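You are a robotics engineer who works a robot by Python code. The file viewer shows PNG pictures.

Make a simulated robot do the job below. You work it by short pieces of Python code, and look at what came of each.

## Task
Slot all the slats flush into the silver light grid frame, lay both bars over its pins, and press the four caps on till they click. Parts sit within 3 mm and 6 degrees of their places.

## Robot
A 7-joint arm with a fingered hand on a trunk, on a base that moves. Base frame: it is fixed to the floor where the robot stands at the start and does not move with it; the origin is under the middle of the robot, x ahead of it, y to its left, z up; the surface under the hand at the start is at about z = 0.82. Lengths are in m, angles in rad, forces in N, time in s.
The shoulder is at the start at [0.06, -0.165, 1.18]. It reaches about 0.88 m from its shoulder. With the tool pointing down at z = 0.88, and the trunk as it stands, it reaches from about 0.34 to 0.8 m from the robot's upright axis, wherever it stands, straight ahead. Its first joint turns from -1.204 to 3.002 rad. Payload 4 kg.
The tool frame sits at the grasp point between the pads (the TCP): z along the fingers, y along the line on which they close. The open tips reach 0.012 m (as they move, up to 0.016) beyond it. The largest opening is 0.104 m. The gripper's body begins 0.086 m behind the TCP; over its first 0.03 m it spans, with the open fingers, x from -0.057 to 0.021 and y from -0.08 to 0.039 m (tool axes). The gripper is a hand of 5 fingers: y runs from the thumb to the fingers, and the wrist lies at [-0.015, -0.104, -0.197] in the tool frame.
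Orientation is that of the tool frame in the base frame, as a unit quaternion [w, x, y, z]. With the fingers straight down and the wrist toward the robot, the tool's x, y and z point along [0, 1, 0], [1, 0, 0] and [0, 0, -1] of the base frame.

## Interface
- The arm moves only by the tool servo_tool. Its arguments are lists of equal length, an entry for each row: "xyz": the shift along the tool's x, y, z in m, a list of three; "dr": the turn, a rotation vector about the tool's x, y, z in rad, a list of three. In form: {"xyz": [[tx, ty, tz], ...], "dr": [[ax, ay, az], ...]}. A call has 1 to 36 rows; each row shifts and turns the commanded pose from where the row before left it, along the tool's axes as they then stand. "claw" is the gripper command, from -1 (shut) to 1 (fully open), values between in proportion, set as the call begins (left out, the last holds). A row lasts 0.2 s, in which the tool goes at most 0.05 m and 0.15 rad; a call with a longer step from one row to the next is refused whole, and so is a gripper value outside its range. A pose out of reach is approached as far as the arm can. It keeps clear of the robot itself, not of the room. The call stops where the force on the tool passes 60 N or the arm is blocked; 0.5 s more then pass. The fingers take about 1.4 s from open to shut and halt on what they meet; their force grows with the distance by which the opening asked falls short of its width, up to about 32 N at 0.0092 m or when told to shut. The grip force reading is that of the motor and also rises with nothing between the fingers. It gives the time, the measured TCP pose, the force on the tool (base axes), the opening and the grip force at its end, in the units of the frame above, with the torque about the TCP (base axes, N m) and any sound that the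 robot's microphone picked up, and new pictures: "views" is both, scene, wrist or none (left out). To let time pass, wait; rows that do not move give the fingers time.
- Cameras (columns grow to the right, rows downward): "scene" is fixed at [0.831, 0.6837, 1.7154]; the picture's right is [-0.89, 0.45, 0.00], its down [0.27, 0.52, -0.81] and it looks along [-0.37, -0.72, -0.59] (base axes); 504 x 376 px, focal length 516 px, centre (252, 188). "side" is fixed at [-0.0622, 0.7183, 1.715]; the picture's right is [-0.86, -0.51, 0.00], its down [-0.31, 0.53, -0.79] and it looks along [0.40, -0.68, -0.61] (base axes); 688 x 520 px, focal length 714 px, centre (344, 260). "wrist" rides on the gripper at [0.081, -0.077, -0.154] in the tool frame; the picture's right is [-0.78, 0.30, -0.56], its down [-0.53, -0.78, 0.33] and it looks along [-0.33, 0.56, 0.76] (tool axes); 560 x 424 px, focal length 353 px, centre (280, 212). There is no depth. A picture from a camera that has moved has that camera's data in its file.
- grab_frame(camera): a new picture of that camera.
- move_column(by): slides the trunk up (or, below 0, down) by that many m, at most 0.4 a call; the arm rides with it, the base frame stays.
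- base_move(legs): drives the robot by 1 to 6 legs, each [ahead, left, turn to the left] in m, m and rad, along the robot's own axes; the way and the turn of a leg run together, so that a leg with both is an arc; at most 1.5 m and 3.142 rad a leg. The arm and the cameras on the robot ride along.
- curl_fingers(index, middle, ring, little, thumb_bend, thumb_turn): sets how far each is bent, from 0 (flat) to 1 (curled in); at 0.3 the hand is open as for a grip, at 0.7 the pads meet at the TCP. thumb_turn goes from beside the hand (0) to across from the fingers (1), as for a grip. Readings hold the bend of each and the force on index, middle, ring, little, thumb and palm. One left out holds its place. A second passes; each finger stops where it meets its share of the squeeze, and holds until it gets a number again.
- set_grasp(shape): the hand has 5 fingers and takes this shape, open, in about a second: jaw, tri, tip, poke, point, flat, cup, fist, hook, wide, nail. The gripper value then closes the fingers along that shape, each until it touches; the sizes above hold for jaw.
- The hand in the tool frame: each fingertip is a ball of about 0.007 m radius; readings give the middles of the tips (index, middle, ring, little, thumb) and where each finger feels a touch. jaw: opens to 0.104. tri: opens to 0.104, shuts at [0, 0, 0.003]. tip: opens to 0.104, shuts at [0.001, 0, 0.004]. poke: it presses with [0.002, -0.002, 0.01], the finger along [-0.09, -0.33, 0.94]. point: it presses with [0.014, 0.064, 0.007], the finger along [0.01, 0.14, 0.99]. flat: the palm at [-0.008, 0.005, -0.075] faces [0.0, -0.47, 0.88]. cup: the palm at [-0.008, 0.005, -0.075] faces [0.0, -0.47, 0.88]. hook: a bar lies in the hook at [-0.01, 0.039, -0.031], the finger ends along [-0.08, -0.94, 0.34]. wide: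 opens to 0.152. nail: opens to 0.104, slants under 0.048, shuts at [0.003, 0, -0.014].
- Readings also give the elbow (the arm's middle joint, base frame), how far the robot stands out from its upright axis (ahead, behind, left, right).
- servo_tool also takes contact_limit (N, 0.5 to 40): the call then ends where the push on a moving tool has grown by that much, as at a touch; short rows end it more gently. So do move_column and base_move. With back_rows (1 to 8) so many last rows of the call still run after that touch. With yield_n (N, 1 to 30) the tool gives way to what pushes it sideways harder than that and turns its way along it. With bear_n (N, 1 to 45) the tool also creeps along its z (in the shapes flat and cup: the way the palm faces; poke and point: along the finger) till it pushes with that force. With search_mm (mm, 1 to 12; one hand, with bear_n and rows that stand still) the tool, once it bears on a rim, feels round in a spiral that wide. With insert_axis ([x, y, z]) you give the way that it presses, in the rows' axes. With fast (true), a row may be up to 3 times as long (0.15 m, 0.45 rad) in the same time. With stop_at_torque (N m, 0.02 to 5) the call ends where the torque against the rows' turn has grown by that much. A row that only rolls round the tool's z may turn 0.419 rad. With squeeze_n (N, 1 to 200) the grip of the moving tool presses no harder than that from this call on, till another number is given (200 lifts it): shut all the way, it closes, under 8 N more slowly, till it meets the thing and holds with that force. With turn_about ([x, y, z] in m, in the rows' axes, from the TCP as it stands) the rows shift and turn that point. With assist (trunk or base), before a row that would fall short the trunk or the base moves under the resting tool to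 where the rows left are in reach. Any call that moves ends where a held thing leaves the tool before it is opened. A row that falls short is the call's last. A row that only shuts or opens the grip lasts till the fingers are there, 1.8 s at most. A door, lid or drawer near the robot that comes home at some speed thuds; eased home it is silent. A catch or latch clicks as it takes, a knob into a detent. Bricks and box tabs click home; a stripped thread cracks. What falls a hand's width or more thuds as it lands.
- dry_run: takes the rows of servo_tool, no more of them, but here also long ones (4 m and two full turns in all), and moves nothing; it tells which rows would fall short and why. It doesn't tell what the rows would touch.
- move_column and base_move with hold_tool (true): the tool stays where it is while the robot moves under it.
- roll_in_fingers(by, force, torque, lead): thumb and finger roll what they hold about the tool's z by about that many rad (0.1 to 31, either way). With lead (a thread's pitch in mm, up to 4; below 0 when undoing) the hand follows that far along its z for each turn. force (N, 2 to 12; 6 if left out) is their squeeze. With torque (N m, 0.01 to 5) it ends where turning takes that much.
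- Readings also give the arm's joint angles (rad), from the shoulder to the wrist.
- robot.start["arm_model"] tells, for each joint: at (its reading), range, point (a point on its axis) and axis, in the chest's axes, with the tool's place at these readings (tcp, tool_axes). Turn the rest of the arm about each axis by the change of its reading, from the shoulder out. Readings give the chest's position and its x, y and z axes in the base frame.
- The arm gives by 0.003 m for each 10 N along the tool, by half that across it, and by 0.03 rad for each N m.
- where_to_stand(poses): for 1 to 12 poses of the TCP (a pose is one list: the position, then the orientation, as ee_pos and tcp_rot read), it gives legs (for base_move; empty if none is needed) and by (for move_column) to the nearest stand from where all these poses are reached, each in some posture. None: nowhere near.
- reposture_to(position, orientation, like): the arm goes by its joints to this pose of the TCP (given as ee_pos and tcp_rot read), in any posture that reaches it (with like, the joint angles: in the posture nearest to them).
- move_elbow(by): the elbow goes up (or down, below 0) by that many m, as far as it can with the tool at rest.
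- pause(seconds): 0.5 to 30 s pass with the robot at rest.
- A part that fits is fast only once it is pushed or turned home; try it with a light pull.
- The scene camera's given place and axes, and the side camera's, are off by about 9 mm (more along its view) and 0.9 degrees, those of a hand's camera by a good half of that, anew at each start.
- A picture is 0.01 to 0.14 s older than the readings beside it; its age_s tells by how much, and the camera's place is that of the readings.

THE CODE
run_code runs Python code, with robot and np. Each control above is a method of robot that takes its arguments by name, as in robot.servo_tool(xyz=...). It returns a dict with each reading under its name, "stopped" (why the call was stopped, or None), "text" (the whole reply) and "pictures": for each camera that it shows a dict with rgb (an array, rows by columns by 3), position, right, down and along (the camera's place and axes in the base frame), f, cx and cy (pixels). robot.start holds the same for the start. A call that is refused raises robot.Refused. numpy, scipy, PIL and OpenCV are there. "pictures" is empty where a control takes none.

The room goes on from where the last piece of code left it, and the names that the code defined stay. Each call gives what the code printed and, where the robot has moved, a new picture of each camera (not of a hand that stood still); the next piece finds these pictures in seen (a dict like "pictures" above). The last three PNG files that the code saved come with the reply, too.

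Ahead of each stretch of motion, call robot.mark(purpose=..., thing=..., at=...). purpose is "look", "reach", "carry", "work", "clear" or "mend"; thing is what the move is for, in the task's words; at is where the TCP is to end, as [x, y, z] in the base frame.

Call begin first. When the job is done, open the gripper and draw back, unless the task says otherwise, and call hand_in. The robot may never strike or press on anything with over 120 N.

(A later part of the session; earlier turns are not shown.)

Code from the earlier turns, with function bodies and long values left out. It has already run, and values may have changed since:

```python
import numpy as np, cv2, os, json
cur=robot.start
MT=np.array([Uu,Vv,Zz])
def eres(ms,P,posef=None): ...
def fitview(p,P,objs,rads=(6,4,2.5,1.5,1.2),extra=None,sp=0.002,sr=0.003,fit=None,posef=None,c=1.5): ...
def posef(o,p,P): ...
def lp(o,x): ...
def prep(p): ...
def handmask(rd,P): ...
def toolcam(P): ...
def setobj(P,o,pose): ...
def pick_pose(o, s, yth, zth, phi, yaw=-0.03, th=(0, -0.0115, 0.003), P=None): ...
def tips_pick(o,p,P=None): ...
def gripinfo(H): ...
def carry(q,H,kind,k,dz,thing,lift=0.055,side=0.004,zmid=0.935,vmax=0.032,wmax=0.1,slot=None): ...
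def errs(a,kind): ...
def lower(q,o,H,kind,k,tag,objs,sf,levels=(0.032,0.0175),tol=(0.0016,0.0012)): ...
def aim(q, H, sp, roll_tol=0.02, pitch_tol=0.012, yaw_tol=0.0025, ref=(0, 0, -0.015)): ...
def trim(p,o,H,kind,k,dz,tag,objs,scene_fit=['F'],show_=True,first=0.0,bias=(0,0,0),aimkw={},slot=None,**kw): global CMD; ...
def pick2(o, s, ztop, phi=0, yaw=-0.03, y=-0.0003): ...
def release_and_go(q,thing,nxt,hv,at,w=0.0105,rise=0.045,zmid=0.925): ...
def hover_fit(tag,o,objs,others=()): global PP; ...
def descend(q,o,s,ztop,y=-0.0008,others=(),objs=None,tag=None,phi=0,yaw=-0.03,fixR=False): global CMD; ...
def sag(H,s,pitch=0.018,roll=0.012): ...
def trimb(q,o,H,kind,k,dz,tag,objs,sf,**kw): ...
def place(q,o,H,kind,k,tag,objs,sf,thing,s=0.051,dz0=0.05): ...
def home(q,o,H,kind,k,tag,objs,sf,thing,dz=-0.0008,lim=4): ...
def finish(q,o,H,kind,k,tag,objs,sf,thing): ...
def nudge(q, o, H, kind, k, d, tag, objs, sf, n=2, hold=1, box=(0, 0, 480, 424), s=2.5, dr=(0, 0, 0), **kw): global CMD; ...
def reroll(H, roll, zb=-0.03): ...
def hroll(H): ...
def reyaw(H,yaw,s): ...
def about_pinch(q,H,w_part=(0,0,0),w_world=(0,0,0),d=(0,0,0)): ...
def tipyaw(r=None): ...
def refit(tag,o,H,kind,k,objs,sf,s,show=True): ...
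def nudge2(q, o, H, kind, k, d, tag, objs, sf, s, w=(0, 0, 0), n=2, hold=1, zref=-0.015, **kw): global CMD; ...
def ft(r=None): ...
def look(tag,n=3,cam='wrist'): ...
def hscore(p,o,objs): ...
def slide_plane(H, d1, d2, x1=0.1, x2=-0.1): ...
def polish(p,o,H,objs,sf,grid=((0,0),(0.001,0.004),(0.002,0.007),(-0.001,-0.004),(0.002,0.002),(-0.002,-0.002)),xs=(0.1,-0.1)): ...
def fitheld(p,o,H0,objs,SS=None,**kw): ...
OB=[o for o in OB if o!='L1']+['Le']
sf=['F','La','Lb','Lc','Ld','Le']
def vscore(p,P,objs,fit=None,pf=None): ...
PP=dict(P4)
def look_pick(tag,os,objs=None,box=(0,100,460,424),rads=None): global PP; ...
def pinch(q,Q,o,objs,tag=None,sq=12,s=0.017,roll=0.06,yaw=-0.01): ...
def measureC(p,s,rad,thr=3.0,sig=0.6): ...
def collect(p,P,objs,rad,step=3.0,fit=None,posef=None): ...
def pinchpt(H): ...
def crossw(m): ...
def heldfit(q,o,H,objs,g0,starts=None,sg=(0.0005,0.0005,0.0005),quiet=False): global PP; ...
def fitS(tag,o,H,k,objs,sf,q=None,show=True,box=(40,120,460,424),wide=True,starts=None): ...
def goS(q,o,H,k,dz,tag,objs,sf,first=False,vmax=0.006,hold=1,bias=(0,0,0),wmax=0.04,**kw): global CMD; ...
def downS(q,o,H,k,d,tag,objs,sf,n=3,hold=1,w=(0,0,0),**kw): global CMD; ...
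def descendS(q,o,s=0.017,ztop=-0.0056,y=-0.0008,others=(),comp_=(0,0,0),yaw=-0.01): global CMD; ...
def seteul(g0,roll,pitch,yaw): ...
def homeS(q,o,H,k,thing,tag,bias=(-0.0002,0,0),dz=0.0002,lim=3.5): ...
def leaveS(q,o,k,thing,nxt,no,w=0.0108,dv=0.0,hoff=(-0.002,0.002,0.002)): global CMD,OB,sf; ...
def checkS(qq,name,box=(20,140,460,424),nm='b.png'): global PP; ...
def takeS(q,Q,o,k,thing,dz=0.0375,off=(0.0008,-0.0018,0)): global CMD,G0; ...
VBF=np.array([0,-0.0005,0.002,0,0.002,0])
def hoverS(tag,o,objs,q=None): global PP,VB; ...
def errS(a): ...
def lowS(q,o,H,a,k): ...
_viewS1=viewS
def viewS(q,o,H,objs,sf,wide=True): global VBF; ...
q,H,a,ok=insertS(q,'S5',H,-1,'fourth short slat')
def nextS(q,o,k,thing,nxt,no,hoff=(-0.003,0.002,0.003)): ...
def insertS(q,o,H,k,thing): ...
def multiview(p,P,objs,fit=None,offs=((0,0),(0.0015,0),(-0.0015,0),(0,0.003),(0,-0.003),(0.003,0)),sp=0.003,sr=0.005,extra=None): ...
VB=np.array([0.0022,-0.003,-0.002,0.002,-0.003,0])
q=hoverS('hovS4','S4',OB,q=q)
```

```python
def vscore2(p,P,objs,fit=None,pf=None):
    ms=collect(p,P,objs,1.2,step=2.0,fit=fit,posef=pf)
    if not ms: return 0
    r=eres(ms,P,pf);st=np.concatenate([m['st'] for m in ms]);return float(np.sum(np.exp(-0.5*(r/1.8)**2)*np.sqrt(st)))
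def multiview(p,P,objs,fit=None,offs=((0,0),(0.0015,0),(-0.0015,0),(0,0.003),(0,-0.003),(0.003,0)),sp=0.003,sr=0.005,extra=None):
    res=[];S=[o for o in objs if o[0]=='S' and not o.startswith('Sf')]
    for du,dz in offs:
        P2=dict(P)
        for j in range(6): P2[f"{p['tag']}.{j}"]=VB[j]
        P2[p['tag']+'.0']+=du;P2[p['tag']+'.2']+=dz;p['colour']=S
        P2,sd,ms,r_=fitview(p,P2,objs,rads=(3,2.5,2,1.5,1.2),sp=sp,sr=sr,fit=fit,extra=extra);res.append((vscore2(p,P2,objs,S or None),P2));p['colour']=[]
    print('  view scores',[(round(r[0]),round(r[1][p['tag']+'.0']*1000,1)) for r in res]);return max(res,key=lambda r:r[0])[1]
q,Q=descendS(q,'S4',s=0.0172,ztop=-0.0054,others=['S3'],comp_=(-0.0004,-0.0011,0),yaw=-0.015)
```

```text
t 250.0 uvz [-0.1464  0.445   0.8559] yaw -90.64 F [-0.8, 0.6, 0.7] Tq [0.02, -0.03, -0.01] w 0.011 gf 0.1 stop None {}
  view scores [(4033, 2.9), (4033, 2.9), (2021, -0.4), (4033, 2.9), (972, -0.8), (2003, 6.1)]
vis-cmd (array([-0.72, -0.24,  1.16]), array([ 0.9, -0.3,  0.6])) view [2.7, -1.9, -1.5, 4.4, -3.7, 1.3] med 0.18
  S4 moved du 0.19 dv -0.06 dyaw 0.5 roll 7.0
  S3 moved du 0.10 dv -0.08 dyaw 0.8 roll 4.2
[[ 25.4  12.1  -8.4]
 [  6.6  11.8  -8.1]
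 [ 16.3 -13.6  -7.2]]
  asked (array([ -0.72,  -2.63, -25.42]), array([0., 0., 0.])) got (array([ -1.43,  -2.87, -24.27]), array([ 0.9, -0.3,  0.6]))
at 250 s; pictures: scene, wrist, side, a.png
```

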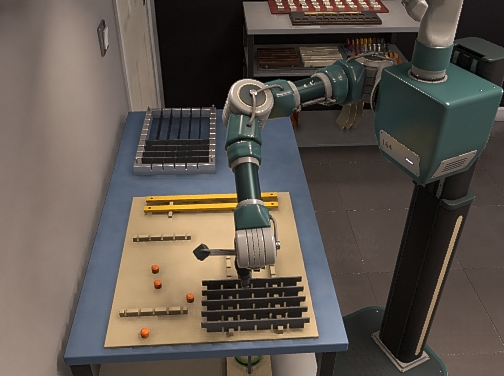

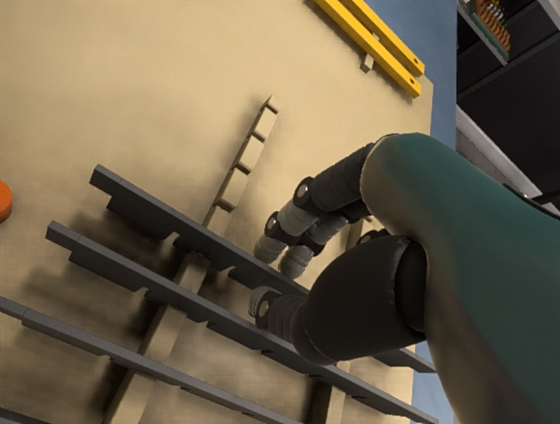

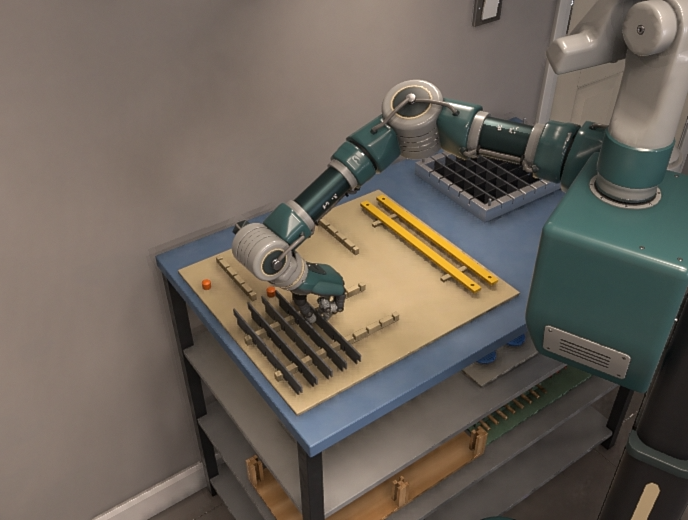

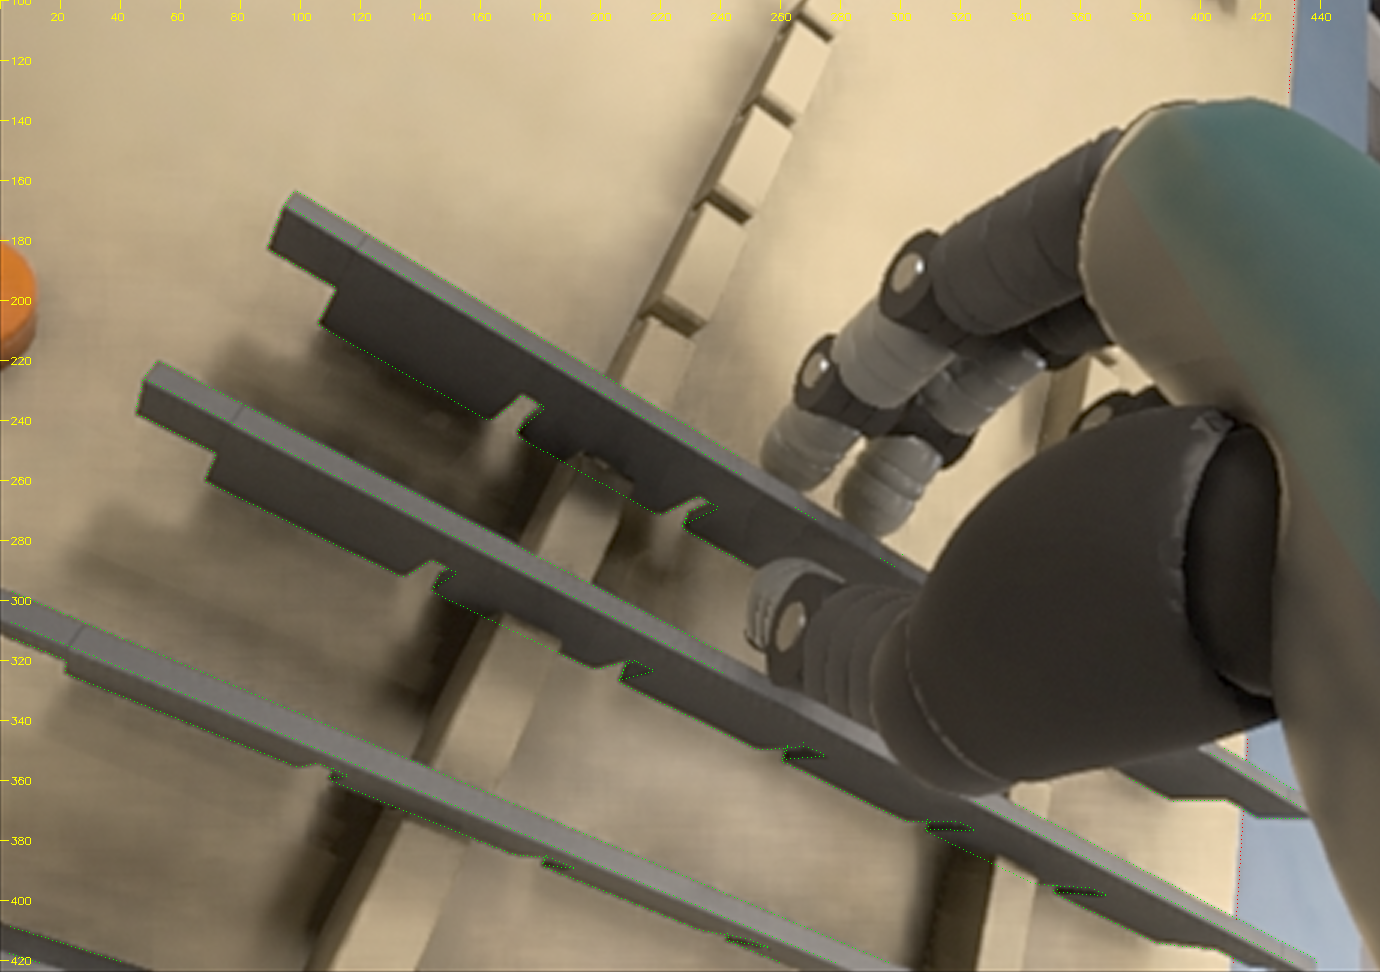

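```python
import inspect,time
q,H,a=takeS(q,Q,'S4',0,'fifth short slat',off=(0.002,-0.003,0.001))
print(errS(a) if a else None)
if a and errS(a)[0]<8 and abs(errS(a)[1])<8 and a[0][2]>0.034:
    q,H,a=lowS(q,'S4',H,a,0);print(errS(a))
```

```text
t 251.6 uvz [-0.1462  0.4451  0.856 ] yaw -90.77 F [-0.7, -1.4, -0.1] Tq [-0.03, 0.02, 0.0] w 0.0002 gf 12.3 stop None {}
251.6 12.3 [7.1, 5.0] 11.3 [[9.0, 4.9, 3.5], [-8.5, 5.6, 3.6], [-0.3, -6.8, 3.1]] [[9.0, 1.4, 3.7], [-8.5, 0.5, 3.3], [0.1, -1.8, 3.4]]
  view scores [(3280, 2.8), (3280, 2.8), (1738, -0.5), (3280, 2.8), (3280, 2.8), (1644, 6.0)]
gripS4 in hand: x=-15.37±0.07 y=0.21±0.13 z=-5.63±0.24 roll=13.93±3.23 pitch=-11.12±2.64 yaw=-18.78±1.17
  view 2.4±0.1 -2.6±0.2 -2.7±0.2 7.2±1.3 -5.3±0.4 1.1±0.3 | vis-cmd (array([-0.54, -0.52,  0.01]), array([ 3.7, -1.9, -0.2])) {'S4wr': 187, 'S1wr': 12, 'S2wr': 121, 'S3wr': 180, 'B0wr': 81, 'B1wr': 62, 'Twr': 20} med 0.19
  pinch point in part frame (s, side, height) [15.5 -0.2 -8.5]
t 252.9 uvz [-0.1458  0.4459  0.9071] yaw -90.64 F [-0.3, -0.1, -0.7] Tq [0.02, 0.02, 0.0] w 0.0002 gf 12.2 stop None {}
252.9 12.2 [6.4, 5.3] 11.7 [[9.0, 4.9, 3.5], [-8.5, 5.6, 3.6], [-0.3, -6.8, 3.1]] [[8.5, 0.3, 4.1], [-9.2, 0.8, 3.0], [-0.1, -2.0, 2.8]]
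  held scores [(1863, -6), (1863, -6), (1863, -6), (1863, -6), (1863, -6), (442, 15), (1864, -6), (1865, -6), (1137, -7), (1864, -6), (914, 12), (458, 25)]
upS4 in hand: x=-15.44±0.04 y=0.73±0.08 z=-5.54±0.15 roll=58.94±2.30 pitch=-5.51±1.82 yaw=-41.75±0.67
t 257.8 uvz [0.5082 0.6458 0.8852] yaw -92.53 F [1.0, 0.3, 0.0] Tq [0.01, -0.03, 0.01] w 0.0002 gf 12.2 stop None {}
[1.778, 1.344, -2.162, 1.269, -2.063, 1.499, -1.089]
257.8 12.2 [6.8, 4.9] 11.7 [[9.2, 3.5, 4.5], [-8.5, 5.6, 3.6], [-0.1, -7.8, 3.1]] [[9.6, 0.6, 4.8], [-9.9, 0.8, 3.5], [0.2, -3.4, 3.0]]
  view scores [2088, 3357, 2846, 3338, 1400, 3307, 1750, 1658, 3167, 1875, 1138] [-0.3  0.7  1.7 -1.7 -0.4  0.1] sd u 0.09 med 0.36 vis-cmd (array([-3.69,  2.92, -2.12]), array([-8.3,  6.6,  5.1]))
  held scores [(1269, -2), (1044, 2), (1083, -12), (1033, 7), (1029, -13), (1036, 6), (1117, 0), (165, 23), (893, 2), (167, 22)]
hovG4 in hand: x=-15.20±0.05 y=0.81±0.08 z=-5.90±0.16 roll=85.56±2.45 pitch=-1.93±2.19 yaw=-88.90±0.68
  vs slot: centre [ 0.19  1.51 36.87] rpy [33.4  7.2 52.4] tab bottoms +x [107.08   7.62  21.11] -x [-106.96   -3.61   22.66]
(np.float64(7.608853319198137), np.float64(-0.0744937838380094), np.float64(-1.5442455743061614))
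t 259.4 uvz [0.512  0.6453 0.8799] yaw -95.75 F [0.1, 0.5, -0.3] Tq [-0.02, 0.01, -0.01] w 0.0002 gf 11.9 stop None {}
259.4 11.9 [6.6, 5.2] 11.8 [[9.2, 3.5, 4.5], [-7.7, 6.0, 3.4], [-0.1, -7.8, 3.1]] [[8.2, -0.3, 3.5], [-8.7, 2.7, 2.6], [-0.4, -2.9, 3.0]]
  F uvz [-0.5 -0.1 -0.3]
  view scores [2350, 2861, 2723, 2856, 1706, 2852, 2813] [-1.1 -0.1  1.6  0.3 -1.9  2.2] sd u 0.08 med 0.46 vis-cmd (array([ 0.32,  0.61, -0.35]), array([ 6.3, -2.8, -3.3]))
  view scores [2350, 2861, 2723, 2856, 1706, 2852, 2813, 2948, 2830, 2087, 1104] [-0.5  0.5  2.5 -3.1  2.6  2. ] sd u 0.10 med 0.37 vis-cmd (array([0.33, 0.76, 0.52]), array([ 2.9,  1.6, -3.5]))
  held scores [(1274, 18), (1274, 18), (1275, 18), (1275, 18), (1275, 18), (1275, 18), (1275, 18), (1071, 22), (1275, 18), (1068, 23)]
lowG4 in hand: x=-15.76±0.04 y=1.15±0.08 z=-5.45±0.16 roll=92.62±2.43 pitch=18.19±2.00 yaw=-97.74±0.66
  vs slot: centre [ 0.07 -1.51 31.55] rpy [  8.7 -14.9   7. ] tab bottoms +x [107.45  -0.63  18.15] -x [-106.87   -2.12   14.95]
  asked (array([ 3.41, -0.33, -5.34]), array([  0.7, -33.3, -52.2])) got (array([ 3.74,  0.43, -4.82]), array([  3.5, -31.6, -55.8]))
(np.float64(2.1197876168477174), np.float64(0.5128216502536703), np.float64(3.1955053272439278))
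at 259 s; pictures: scene, wrist, side, b.png, a.png
```

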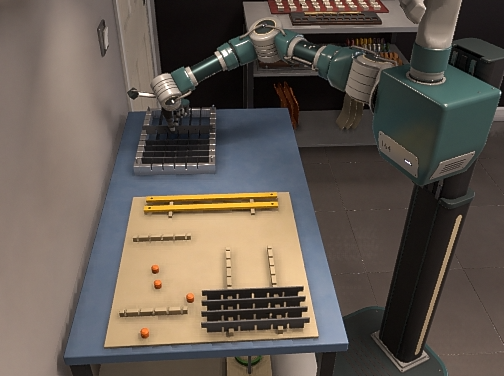

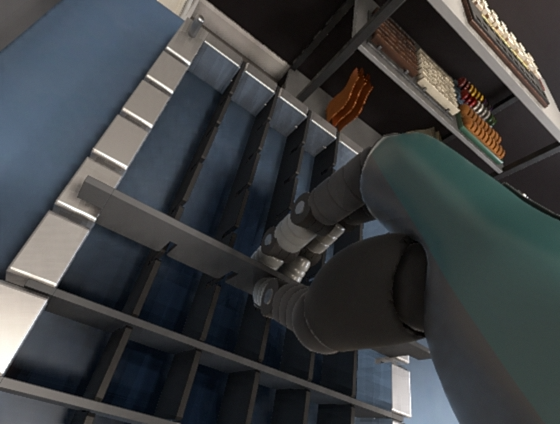

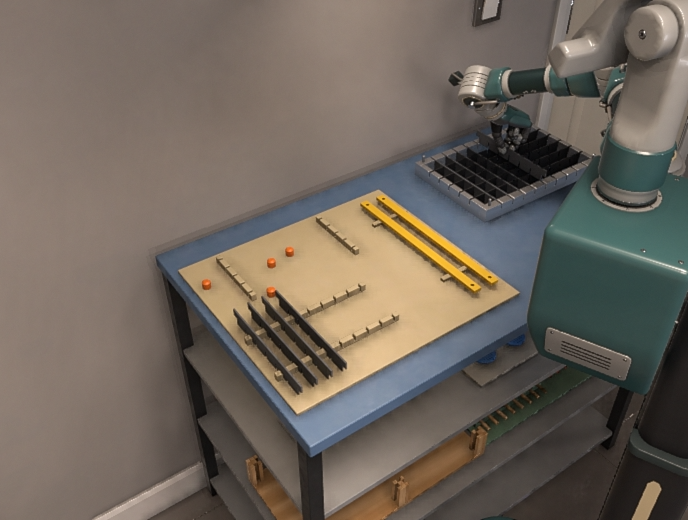

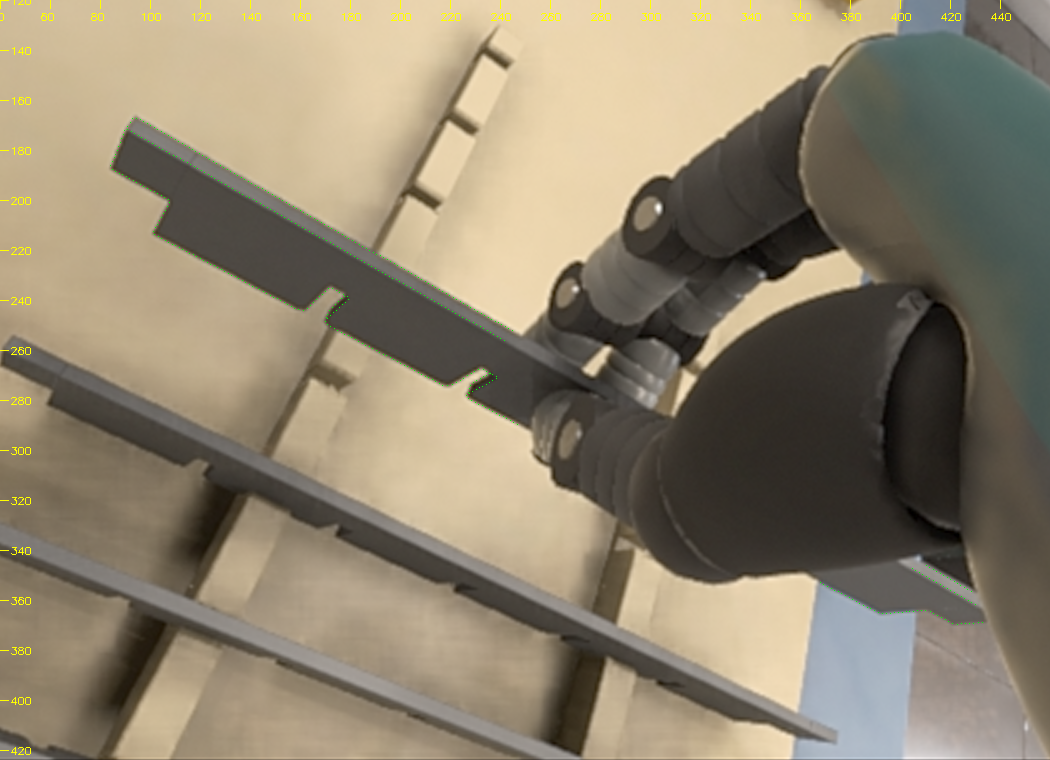

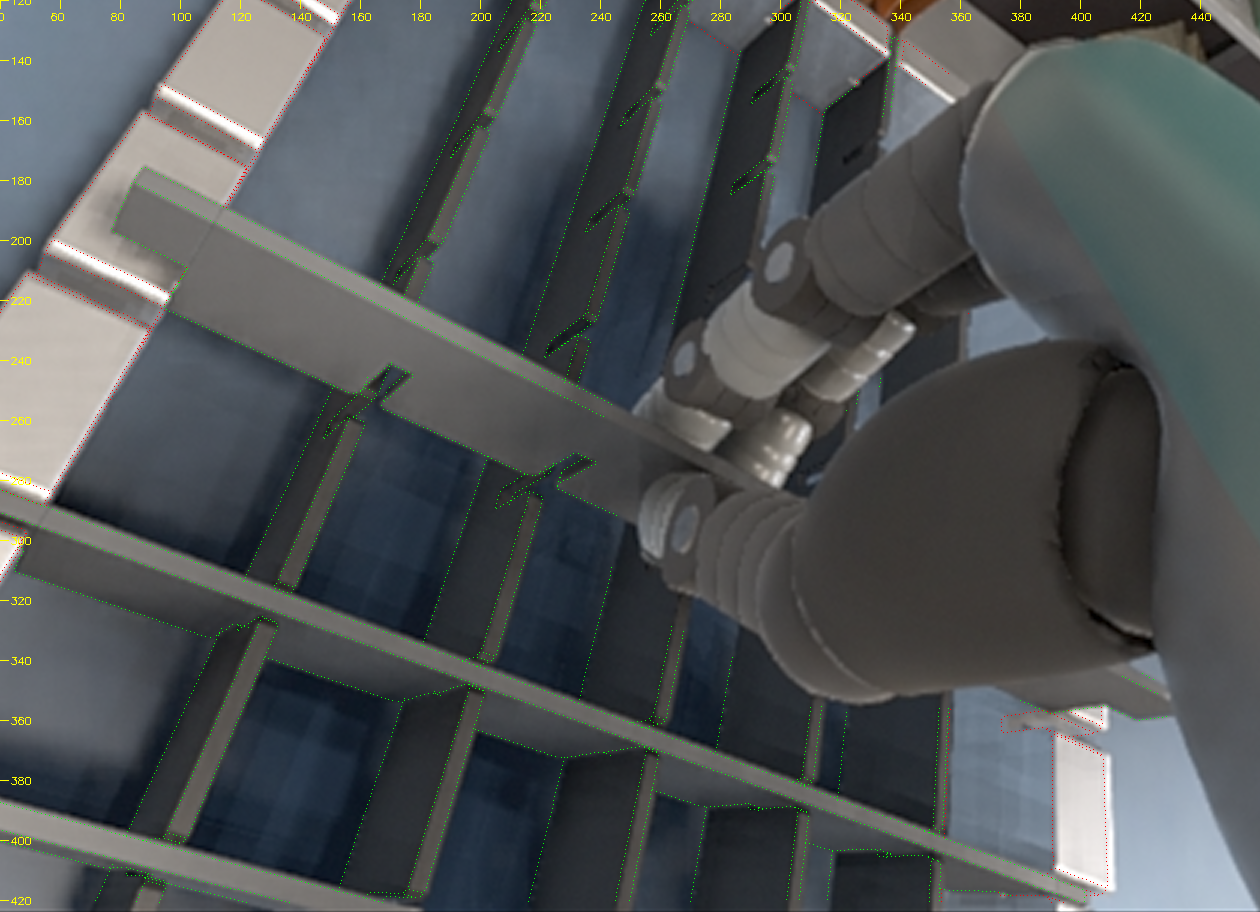

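```python
q,H,a,ok=insertS(q,'S4',H,0,'fifth short slat');print(ok)
```

```text
t 261.2 uvz [0.5125 0.6464 0.8658] yaw -96.07 F [-1.6, 0.6, 0.9] Tq [0.01, -0.01, -0.01] w 0.0002 gf 11.8 stop None {}
261.2 11.8 [6.9, 5.0] 11.9 [[9.2, 3.5, 4.5], [-8.8, 6.2, 3.9], [-0.1, -7.8, 3.1]] [[9.0, 0.5, 4.4], [-8.9, 1.6, 3.5], [0.4, -2.9, 2.9]]
  F uvz [ 0.1 -1.7  0.9]
  view scores [3599, 3540, 3515, 741, 3580, 3599, 3584] [-1.6 -1.   2.3  1.  -2.2  0.2] sd u 0.07 med 0.39 vis-cmd (array([ 0.78, -0.07, -1.09]), array([ 0.5, -3.1, -2.5]))
  held scores [(1233, 26), (1233, 26), (1233, 26), (1233, 26), (1233, 26), (1233, 26), (1234, 26), (1010, 25), (1012, 24), (1010, 25)]
mouthG4 in hand: x=-15.21±0.05 y=1.13±0.08 z=-5.42±0.18 roll=88.91±2.46 pitch=25.98±2.02 yaw=-105.08±0.67
  vs slot: centre [ 0.39 -1.99 17.36] rpy [ 2.1 -7.7  5.5] tab bottoms +x [107.67  -1.37   3.18] -x [-106.66   -2.54    1.53]
  asked (array([ -0.14,  -0.24, -13.29]), array([-14.9,   0.1,  -7. ])) got (array([  0.63,  -0.31, -14.37]), array([-14.4,  -3. ,  -9.5]))
(np.float64(2.5369714419779594), np.float64(0.6197621035413459), np.float64(1.6456872013750483))
False
at 261 s; pictures: scene, wrist, side, a.png
```

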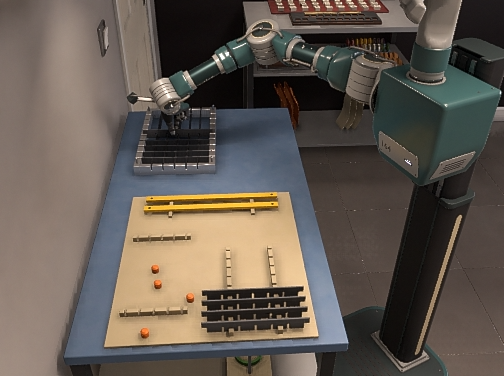

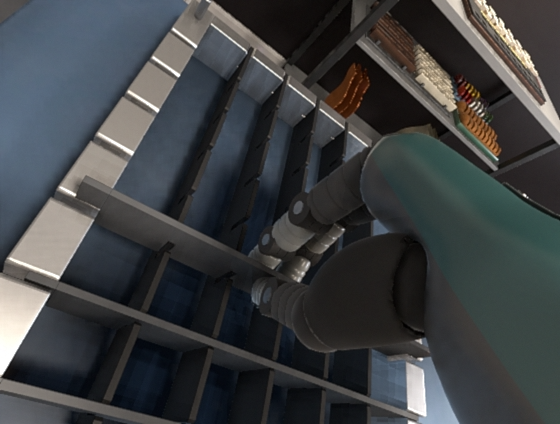

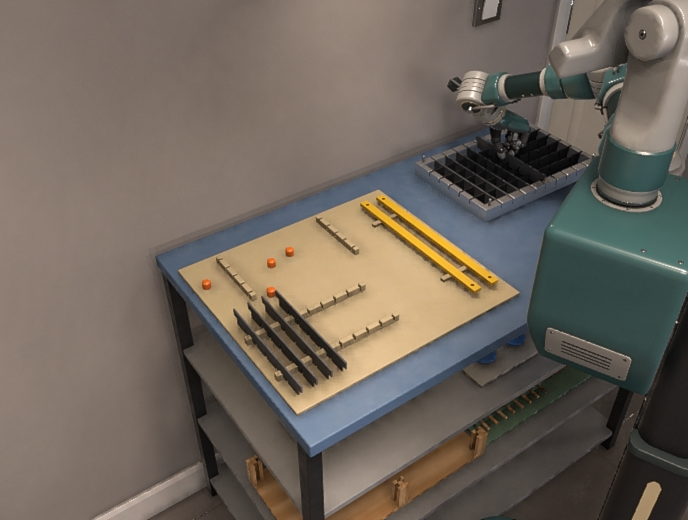

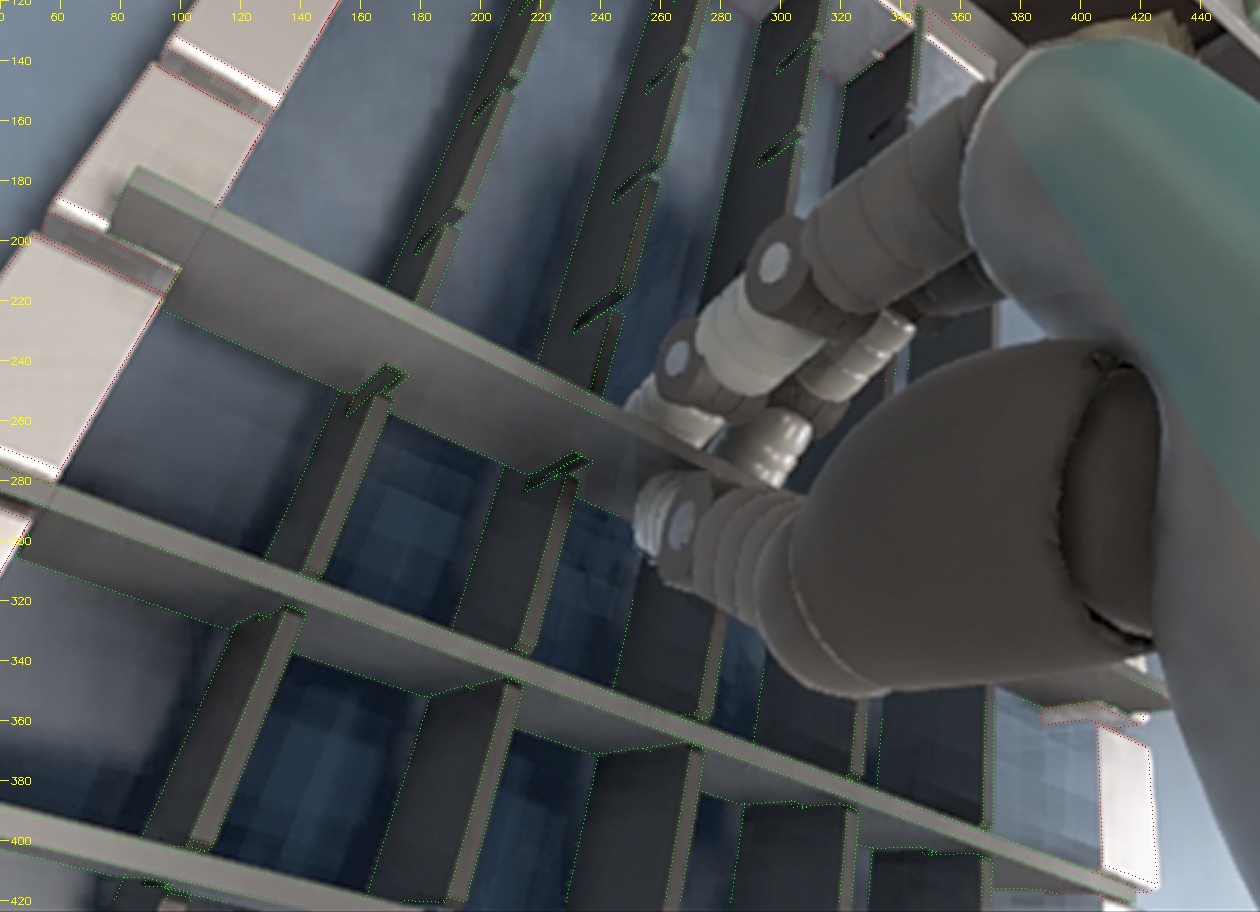

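```python
q,H,a=goS(q,'S4',H,0,0.0172,'mouthG4b',OB,sf,first=True,vmax=0.003,bias=(0.0001,-0.0005,0));print(errS(a))
```

```text
t 262.1 uvz [0.5111 0.6443 0.8669] yaw -96.07 F [0.1, 0.1, -0.1] Tq [0.0, 0.02, 0.0] w 0.0002 gf 11.6 stop None {}
262.1 11.6 [6.8, 5.1] 11.8 [[9.2, 3.5, 4.5], [-8.8, 6.2, 3.9], [-0.1, -7.8, 3.1]] [[8.9, 0.3, 4.2], [-9.1, 0.5, 3.5], [1.3, -2.9, 2.8]]
  F uvz [-0.1  0.1 -0.1]
  view scores [1849, 4424, 2588, 3865, 2357, 3876, 2011] [-0.8  0.3  1.  -0.7  1.3  1. ] sd u 0.08 med 0.26 vis-cmd (array([0.11, 0.33, 0.59]), array([-1.2,  3.1,  5.2]))
  held scores [(344, -75), (1172, 27), (1172, 27), (1172, 27), (1172, 27), (1172, 27), (1172, 27), (994, 24), (1172, 27), (993, 24)]
mouthG4b in hand: x=-15.11±0.04 y=1.14±0.08 z=-5.20±0.17 roll=89.88±2.47 pitch=26.84±1.98 yaw=-102.37±0.68
  vs slot: centre [ 0.41 -0.78 17.59] rpy [ 6.1 -7.6  2.6] tab bottoms +x [107.69  -0.41   3.41] -x [-106.65   -0.96    1.78]
  asked (array([-1.37, -0.4 , -0.16]), array([ 0. ,  0. , -5.5])) got (array([-1.26, -0.07,  0.43]), array([-1.2,  3.1, -0.2]))
(np.float64(0.9629414147956622), np.float64(0.6327602727327829), np.float64(1.6235807744563493))
at 262 s; pictures: scene, wrist, side, a.png
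```

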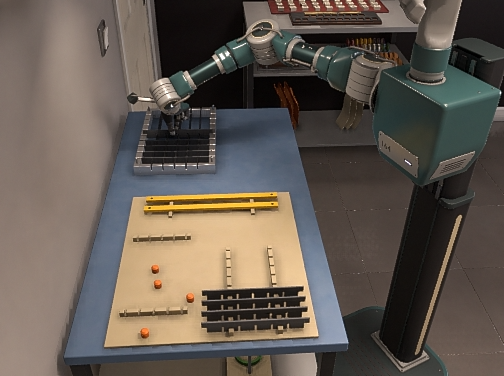

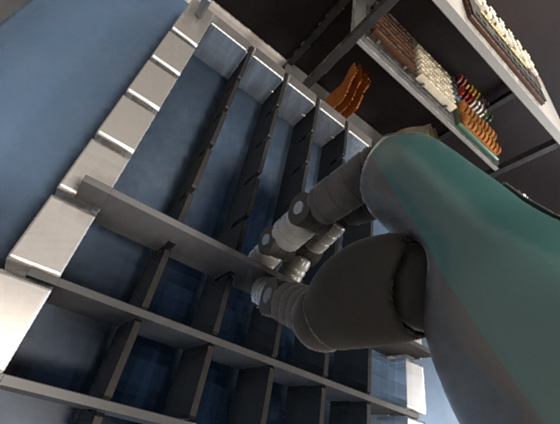

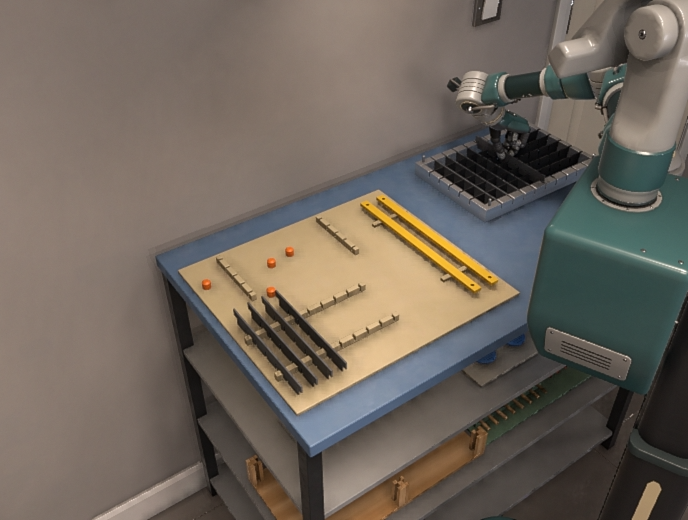

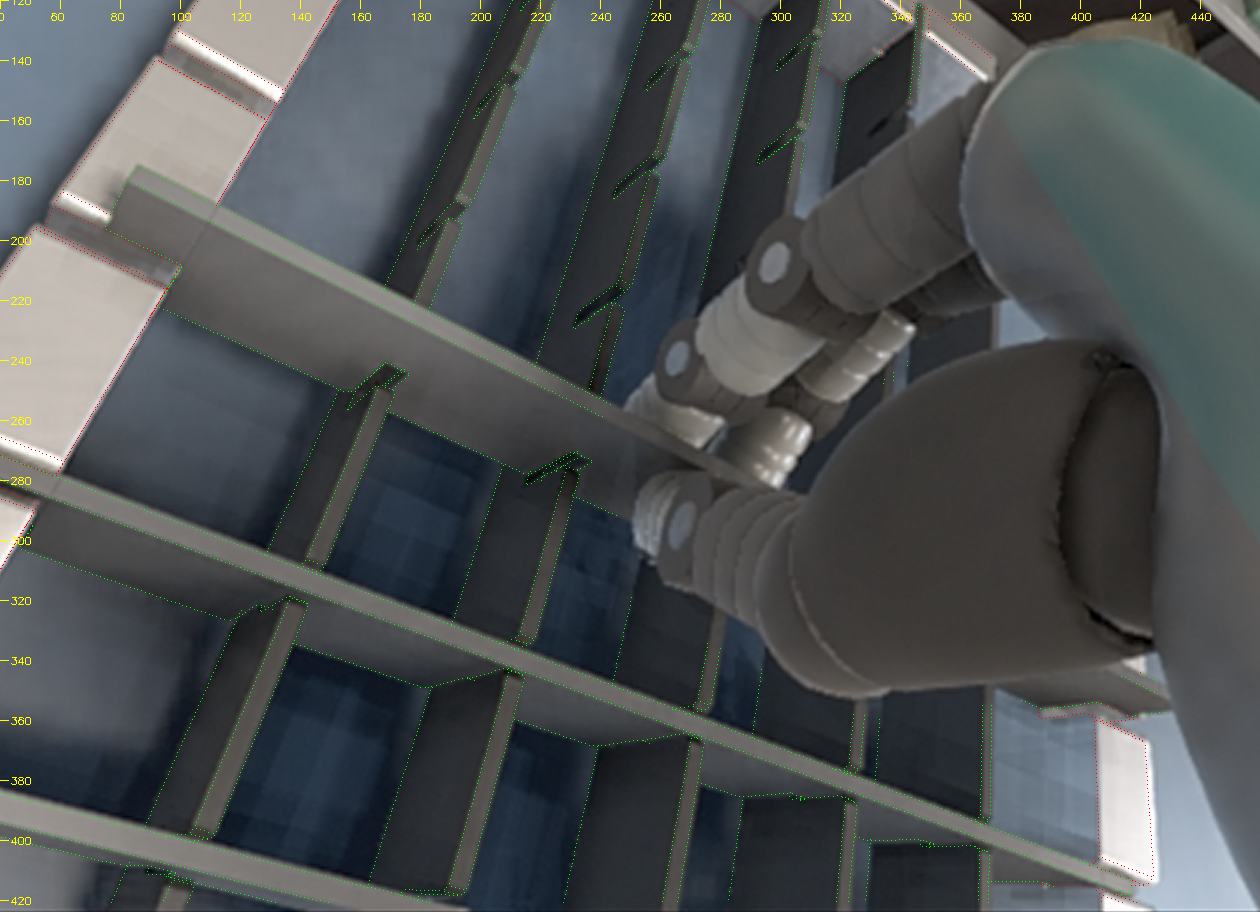

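```python
q,H,a=homeS(q,'S4',H,0,'fifth short slat','homeG4',bias=(-0.0001,-0.0002,0),dz=0.0005,lim=5);print(errS(a))
```

```text
t 263.6 uvz [0.511  0.6449 0.8626] yaw -96.07 F [1.3, -0.7, 1.5] Tq [-0.03, 0.0, -0.02] w 0.0002 gf 12.0 stop stopped in row 5: the force on the tool changed by as much as was asked; the commanded pose now lies on the row's line, as far along as the tool got {}
263.6 12.0 [6.7, 6.7] 11.9 [[9.2, 3.5, 4.5], [-7.4, 6.6, 4.3], [-0.1, -7.8, 3.1]] [[9.0, 0.6, 3.6], [-9.6, 2.0, 5.0], [0.9, -3.2, 3.5]]
  F uvz [0.1 1.5 1.5]
  view scores [3701, 3843, 3136, 3735, 3708, 3760, 3742] [-0.6 -0.9  2.2 -1.7 -1.5  1.6] sd u 0.07 med 0.40 vis-cmd (array([-0.09, -0.41, 13.42]), array([ 0. , -3.7,  1. ]))
  held scores [(306, -85), (992, 22), (992, 22), (992, 22), (993, 22), (993, 22), (829, 74), (644, 56), (829, 74), (644, 56)]
homeG4 in hand: x=-15.06±0.05 y=1.02±0.09 z=-5.26±0.19 roll=85.44±2.52 pitch=21.78±2.17 yaw=-98.60±0.75
  vs slot: centre [-0.54 -0.11 13.97] rpy [-2.1 -2.9 -0.6] tab bottoms +x [106.67  -0.2   -0.72] -x [-1.0767e+02 -8.0000e-02 -1.3400e+00]
  asked (array([ -0.46,  -0.6 , -17.09]), array([-0.,  0., -0.])) got (array([-0.55, -1.01, -3.67]), array([ 0. , -3.7,  1. ]))
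(np.float64(0.20124769034783918), np.float64(-0.4548391210658246), np.float64(0.6216928183647978))
at 264 s; pictures: scene, wrist, side, a.png
```

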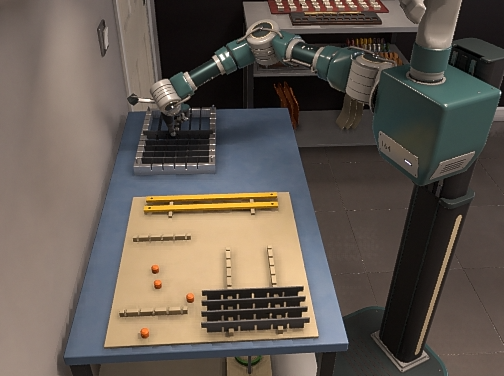

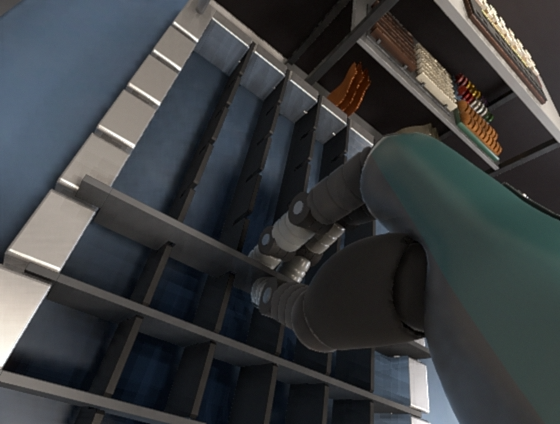

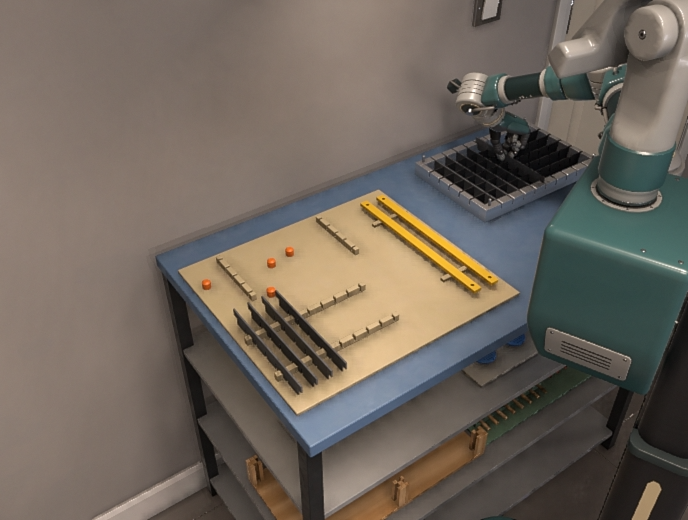

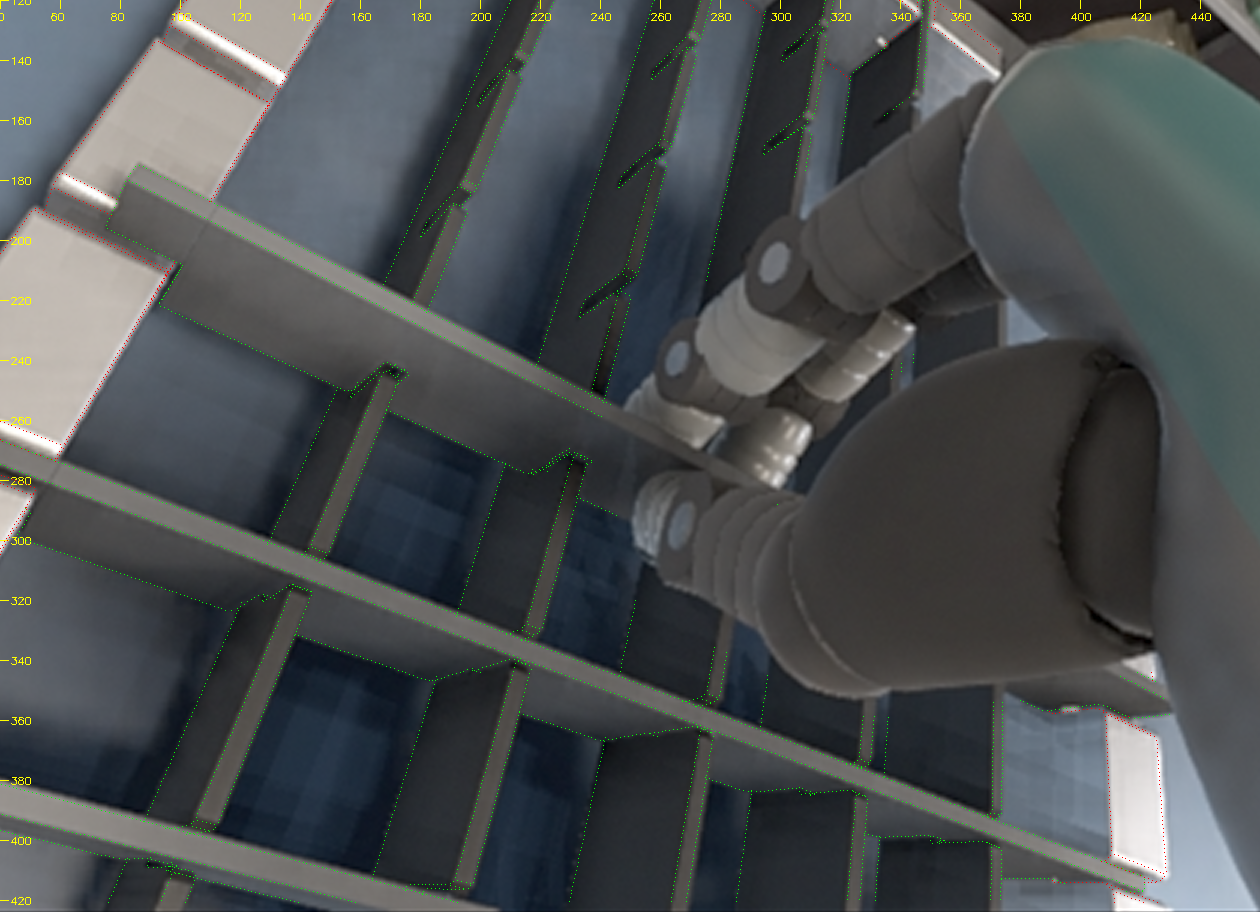

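```python
q,H,a=downS(q,'S4',H,0,(0.0006,0,-0.004),'homeG4b',OB,sf,n=3,contact_limit=5);print(errS(a))
if not cur['stopped'] and a[0][2]<0.0115 and abs(errS(a)[2])<3:
    q,H,a=downS(q,'S4',H,0,(-0.5*a[0][0],0,-(a[0][2]-0.0003)),'homeG4c',OB,sf,n=3,contact_limit=5);print(errS(a))
```

```text
t 264.6 uvz [0.509  0.6454 0.8571] yaw -95.96 F [0.6, -1.1, 1.2] Tq [0.01, 0.04, 0.02] w 0.0002 gf 11.7 stop None {}
264.6 11.7 [6.6, 7.5] 11.9 [[9.2, 3.5, 4.5], [-7.4, 6.6, 4.3], [-0.1, -7.8, 3.1]] [[9.2, -0.4, 3.7], [-9.5, 3.0, 4.3], [0.7, -2.9, 3.2]]
  F uvz [0.8 1.  1.2]
  view scores [3197, 3923, 3706, 3923, 2523, 3880, 3184] [-1.5 -0.8  2.2  0.2 -1.3  1. ] sd u 0.07 med 0.38 vis-cmd (array([-0.52,  0.61,  0.66]), array([0.8, 0.4, 0.8]))
  held scores [(940, 10), (940, 10), (941, 10), (941, 10), (941, 10), (890, 10), (942, 10), (893, 11), (899, 12), (891, 12)]
homeG4b in hand: x=-14.98±0.05 y=0.93±0.09 z=-5.82±0.20 roll=80.03±2.63 pitch=10.31±2.34 yaw=-103.89±0.78
  vs slot: centre [ 0.75  0.53 11.17] rpy [-7.   8.2  4.5] tab bottoms +x [107.8    0.9   -4.71] -x [-1.0653e+02 -5.0000e-02 -2.9500e+00]
  asked (array([ 0.01,  0.6 , -4.  ]), array([0., 0., 0.])) got (array([-0.51,  1.21, -3.34]), array([0.8, 0.4, 0.8]))
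(np.float64(0.8997490728713463), np.float64(0.5081767905021183), np.float64(-1.751743891913923))
t 266.0 uvz [0.5091 0.6453 0.852 ] yaw -96.07 F [1.6, -1.5, 0.8] Tq [0.01, 0.09, 0.02] w 0.0002 gf 12.0 stop stopped in row 4: the force on the tool changed by as much as was asked; the commanded pose now lies on the row's line, as far along as the tool got {}
266.0 12.0 [6.6, 10.0] 12.0 [[9.2, 3.5, 4.5], [-7.4, 6.6, 4.3], [-0.1, -7.8, 3.1]] [[8.5, 0.0, 3.9], [-11.1, 3.9, 3.9], [0.8, -3.3, 3.0]]
  F uvz [0.7 2.1 0.8]
  view scores [3602, 2159, 2868, 2910, 1727, 2907, 2959] [-1.4  0.3  2.1 -4.3  1.5 -0.5] sd u 0.06 med 0.29 vis-cmd (array([-0.24,  0.68,  3.74]), array([-5.5,  2.9, -1. ]))
  held scores [(846, -2), (848, -2), (848, -1), (848, -1), (847, -1), (344, 54), (847, -1), (778, 2), (728, 21), (778, 2)]
homeG4c in hand: x=-15.00±0.06 y=1.14±0.11 z=-5.81±0.24 roll=87.32±2.76 pitch=-1.48±2.67 yaw=-105.29±0.85
  vs slot: centre [1.05 0.57 4.13] rpy [ 3.2 25.6  3.9] tab bottoms +x [107.8    1.03 -13.6 ] -x [-106.47    0.2    -8.12]
  asked (array([  0.02,  -0.37, -10.87]), array([0., 0., 0.])) got (array([-0.22,  0.32, -7.13]), array([-5.5,  2.9, -1. ]))
(np.float64(1.0292379126355067), np.float64(0.28206211551562693), np.float64(-5.469963577377332))
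at 266 s; pictures: scene, wrist, side, a.png
```

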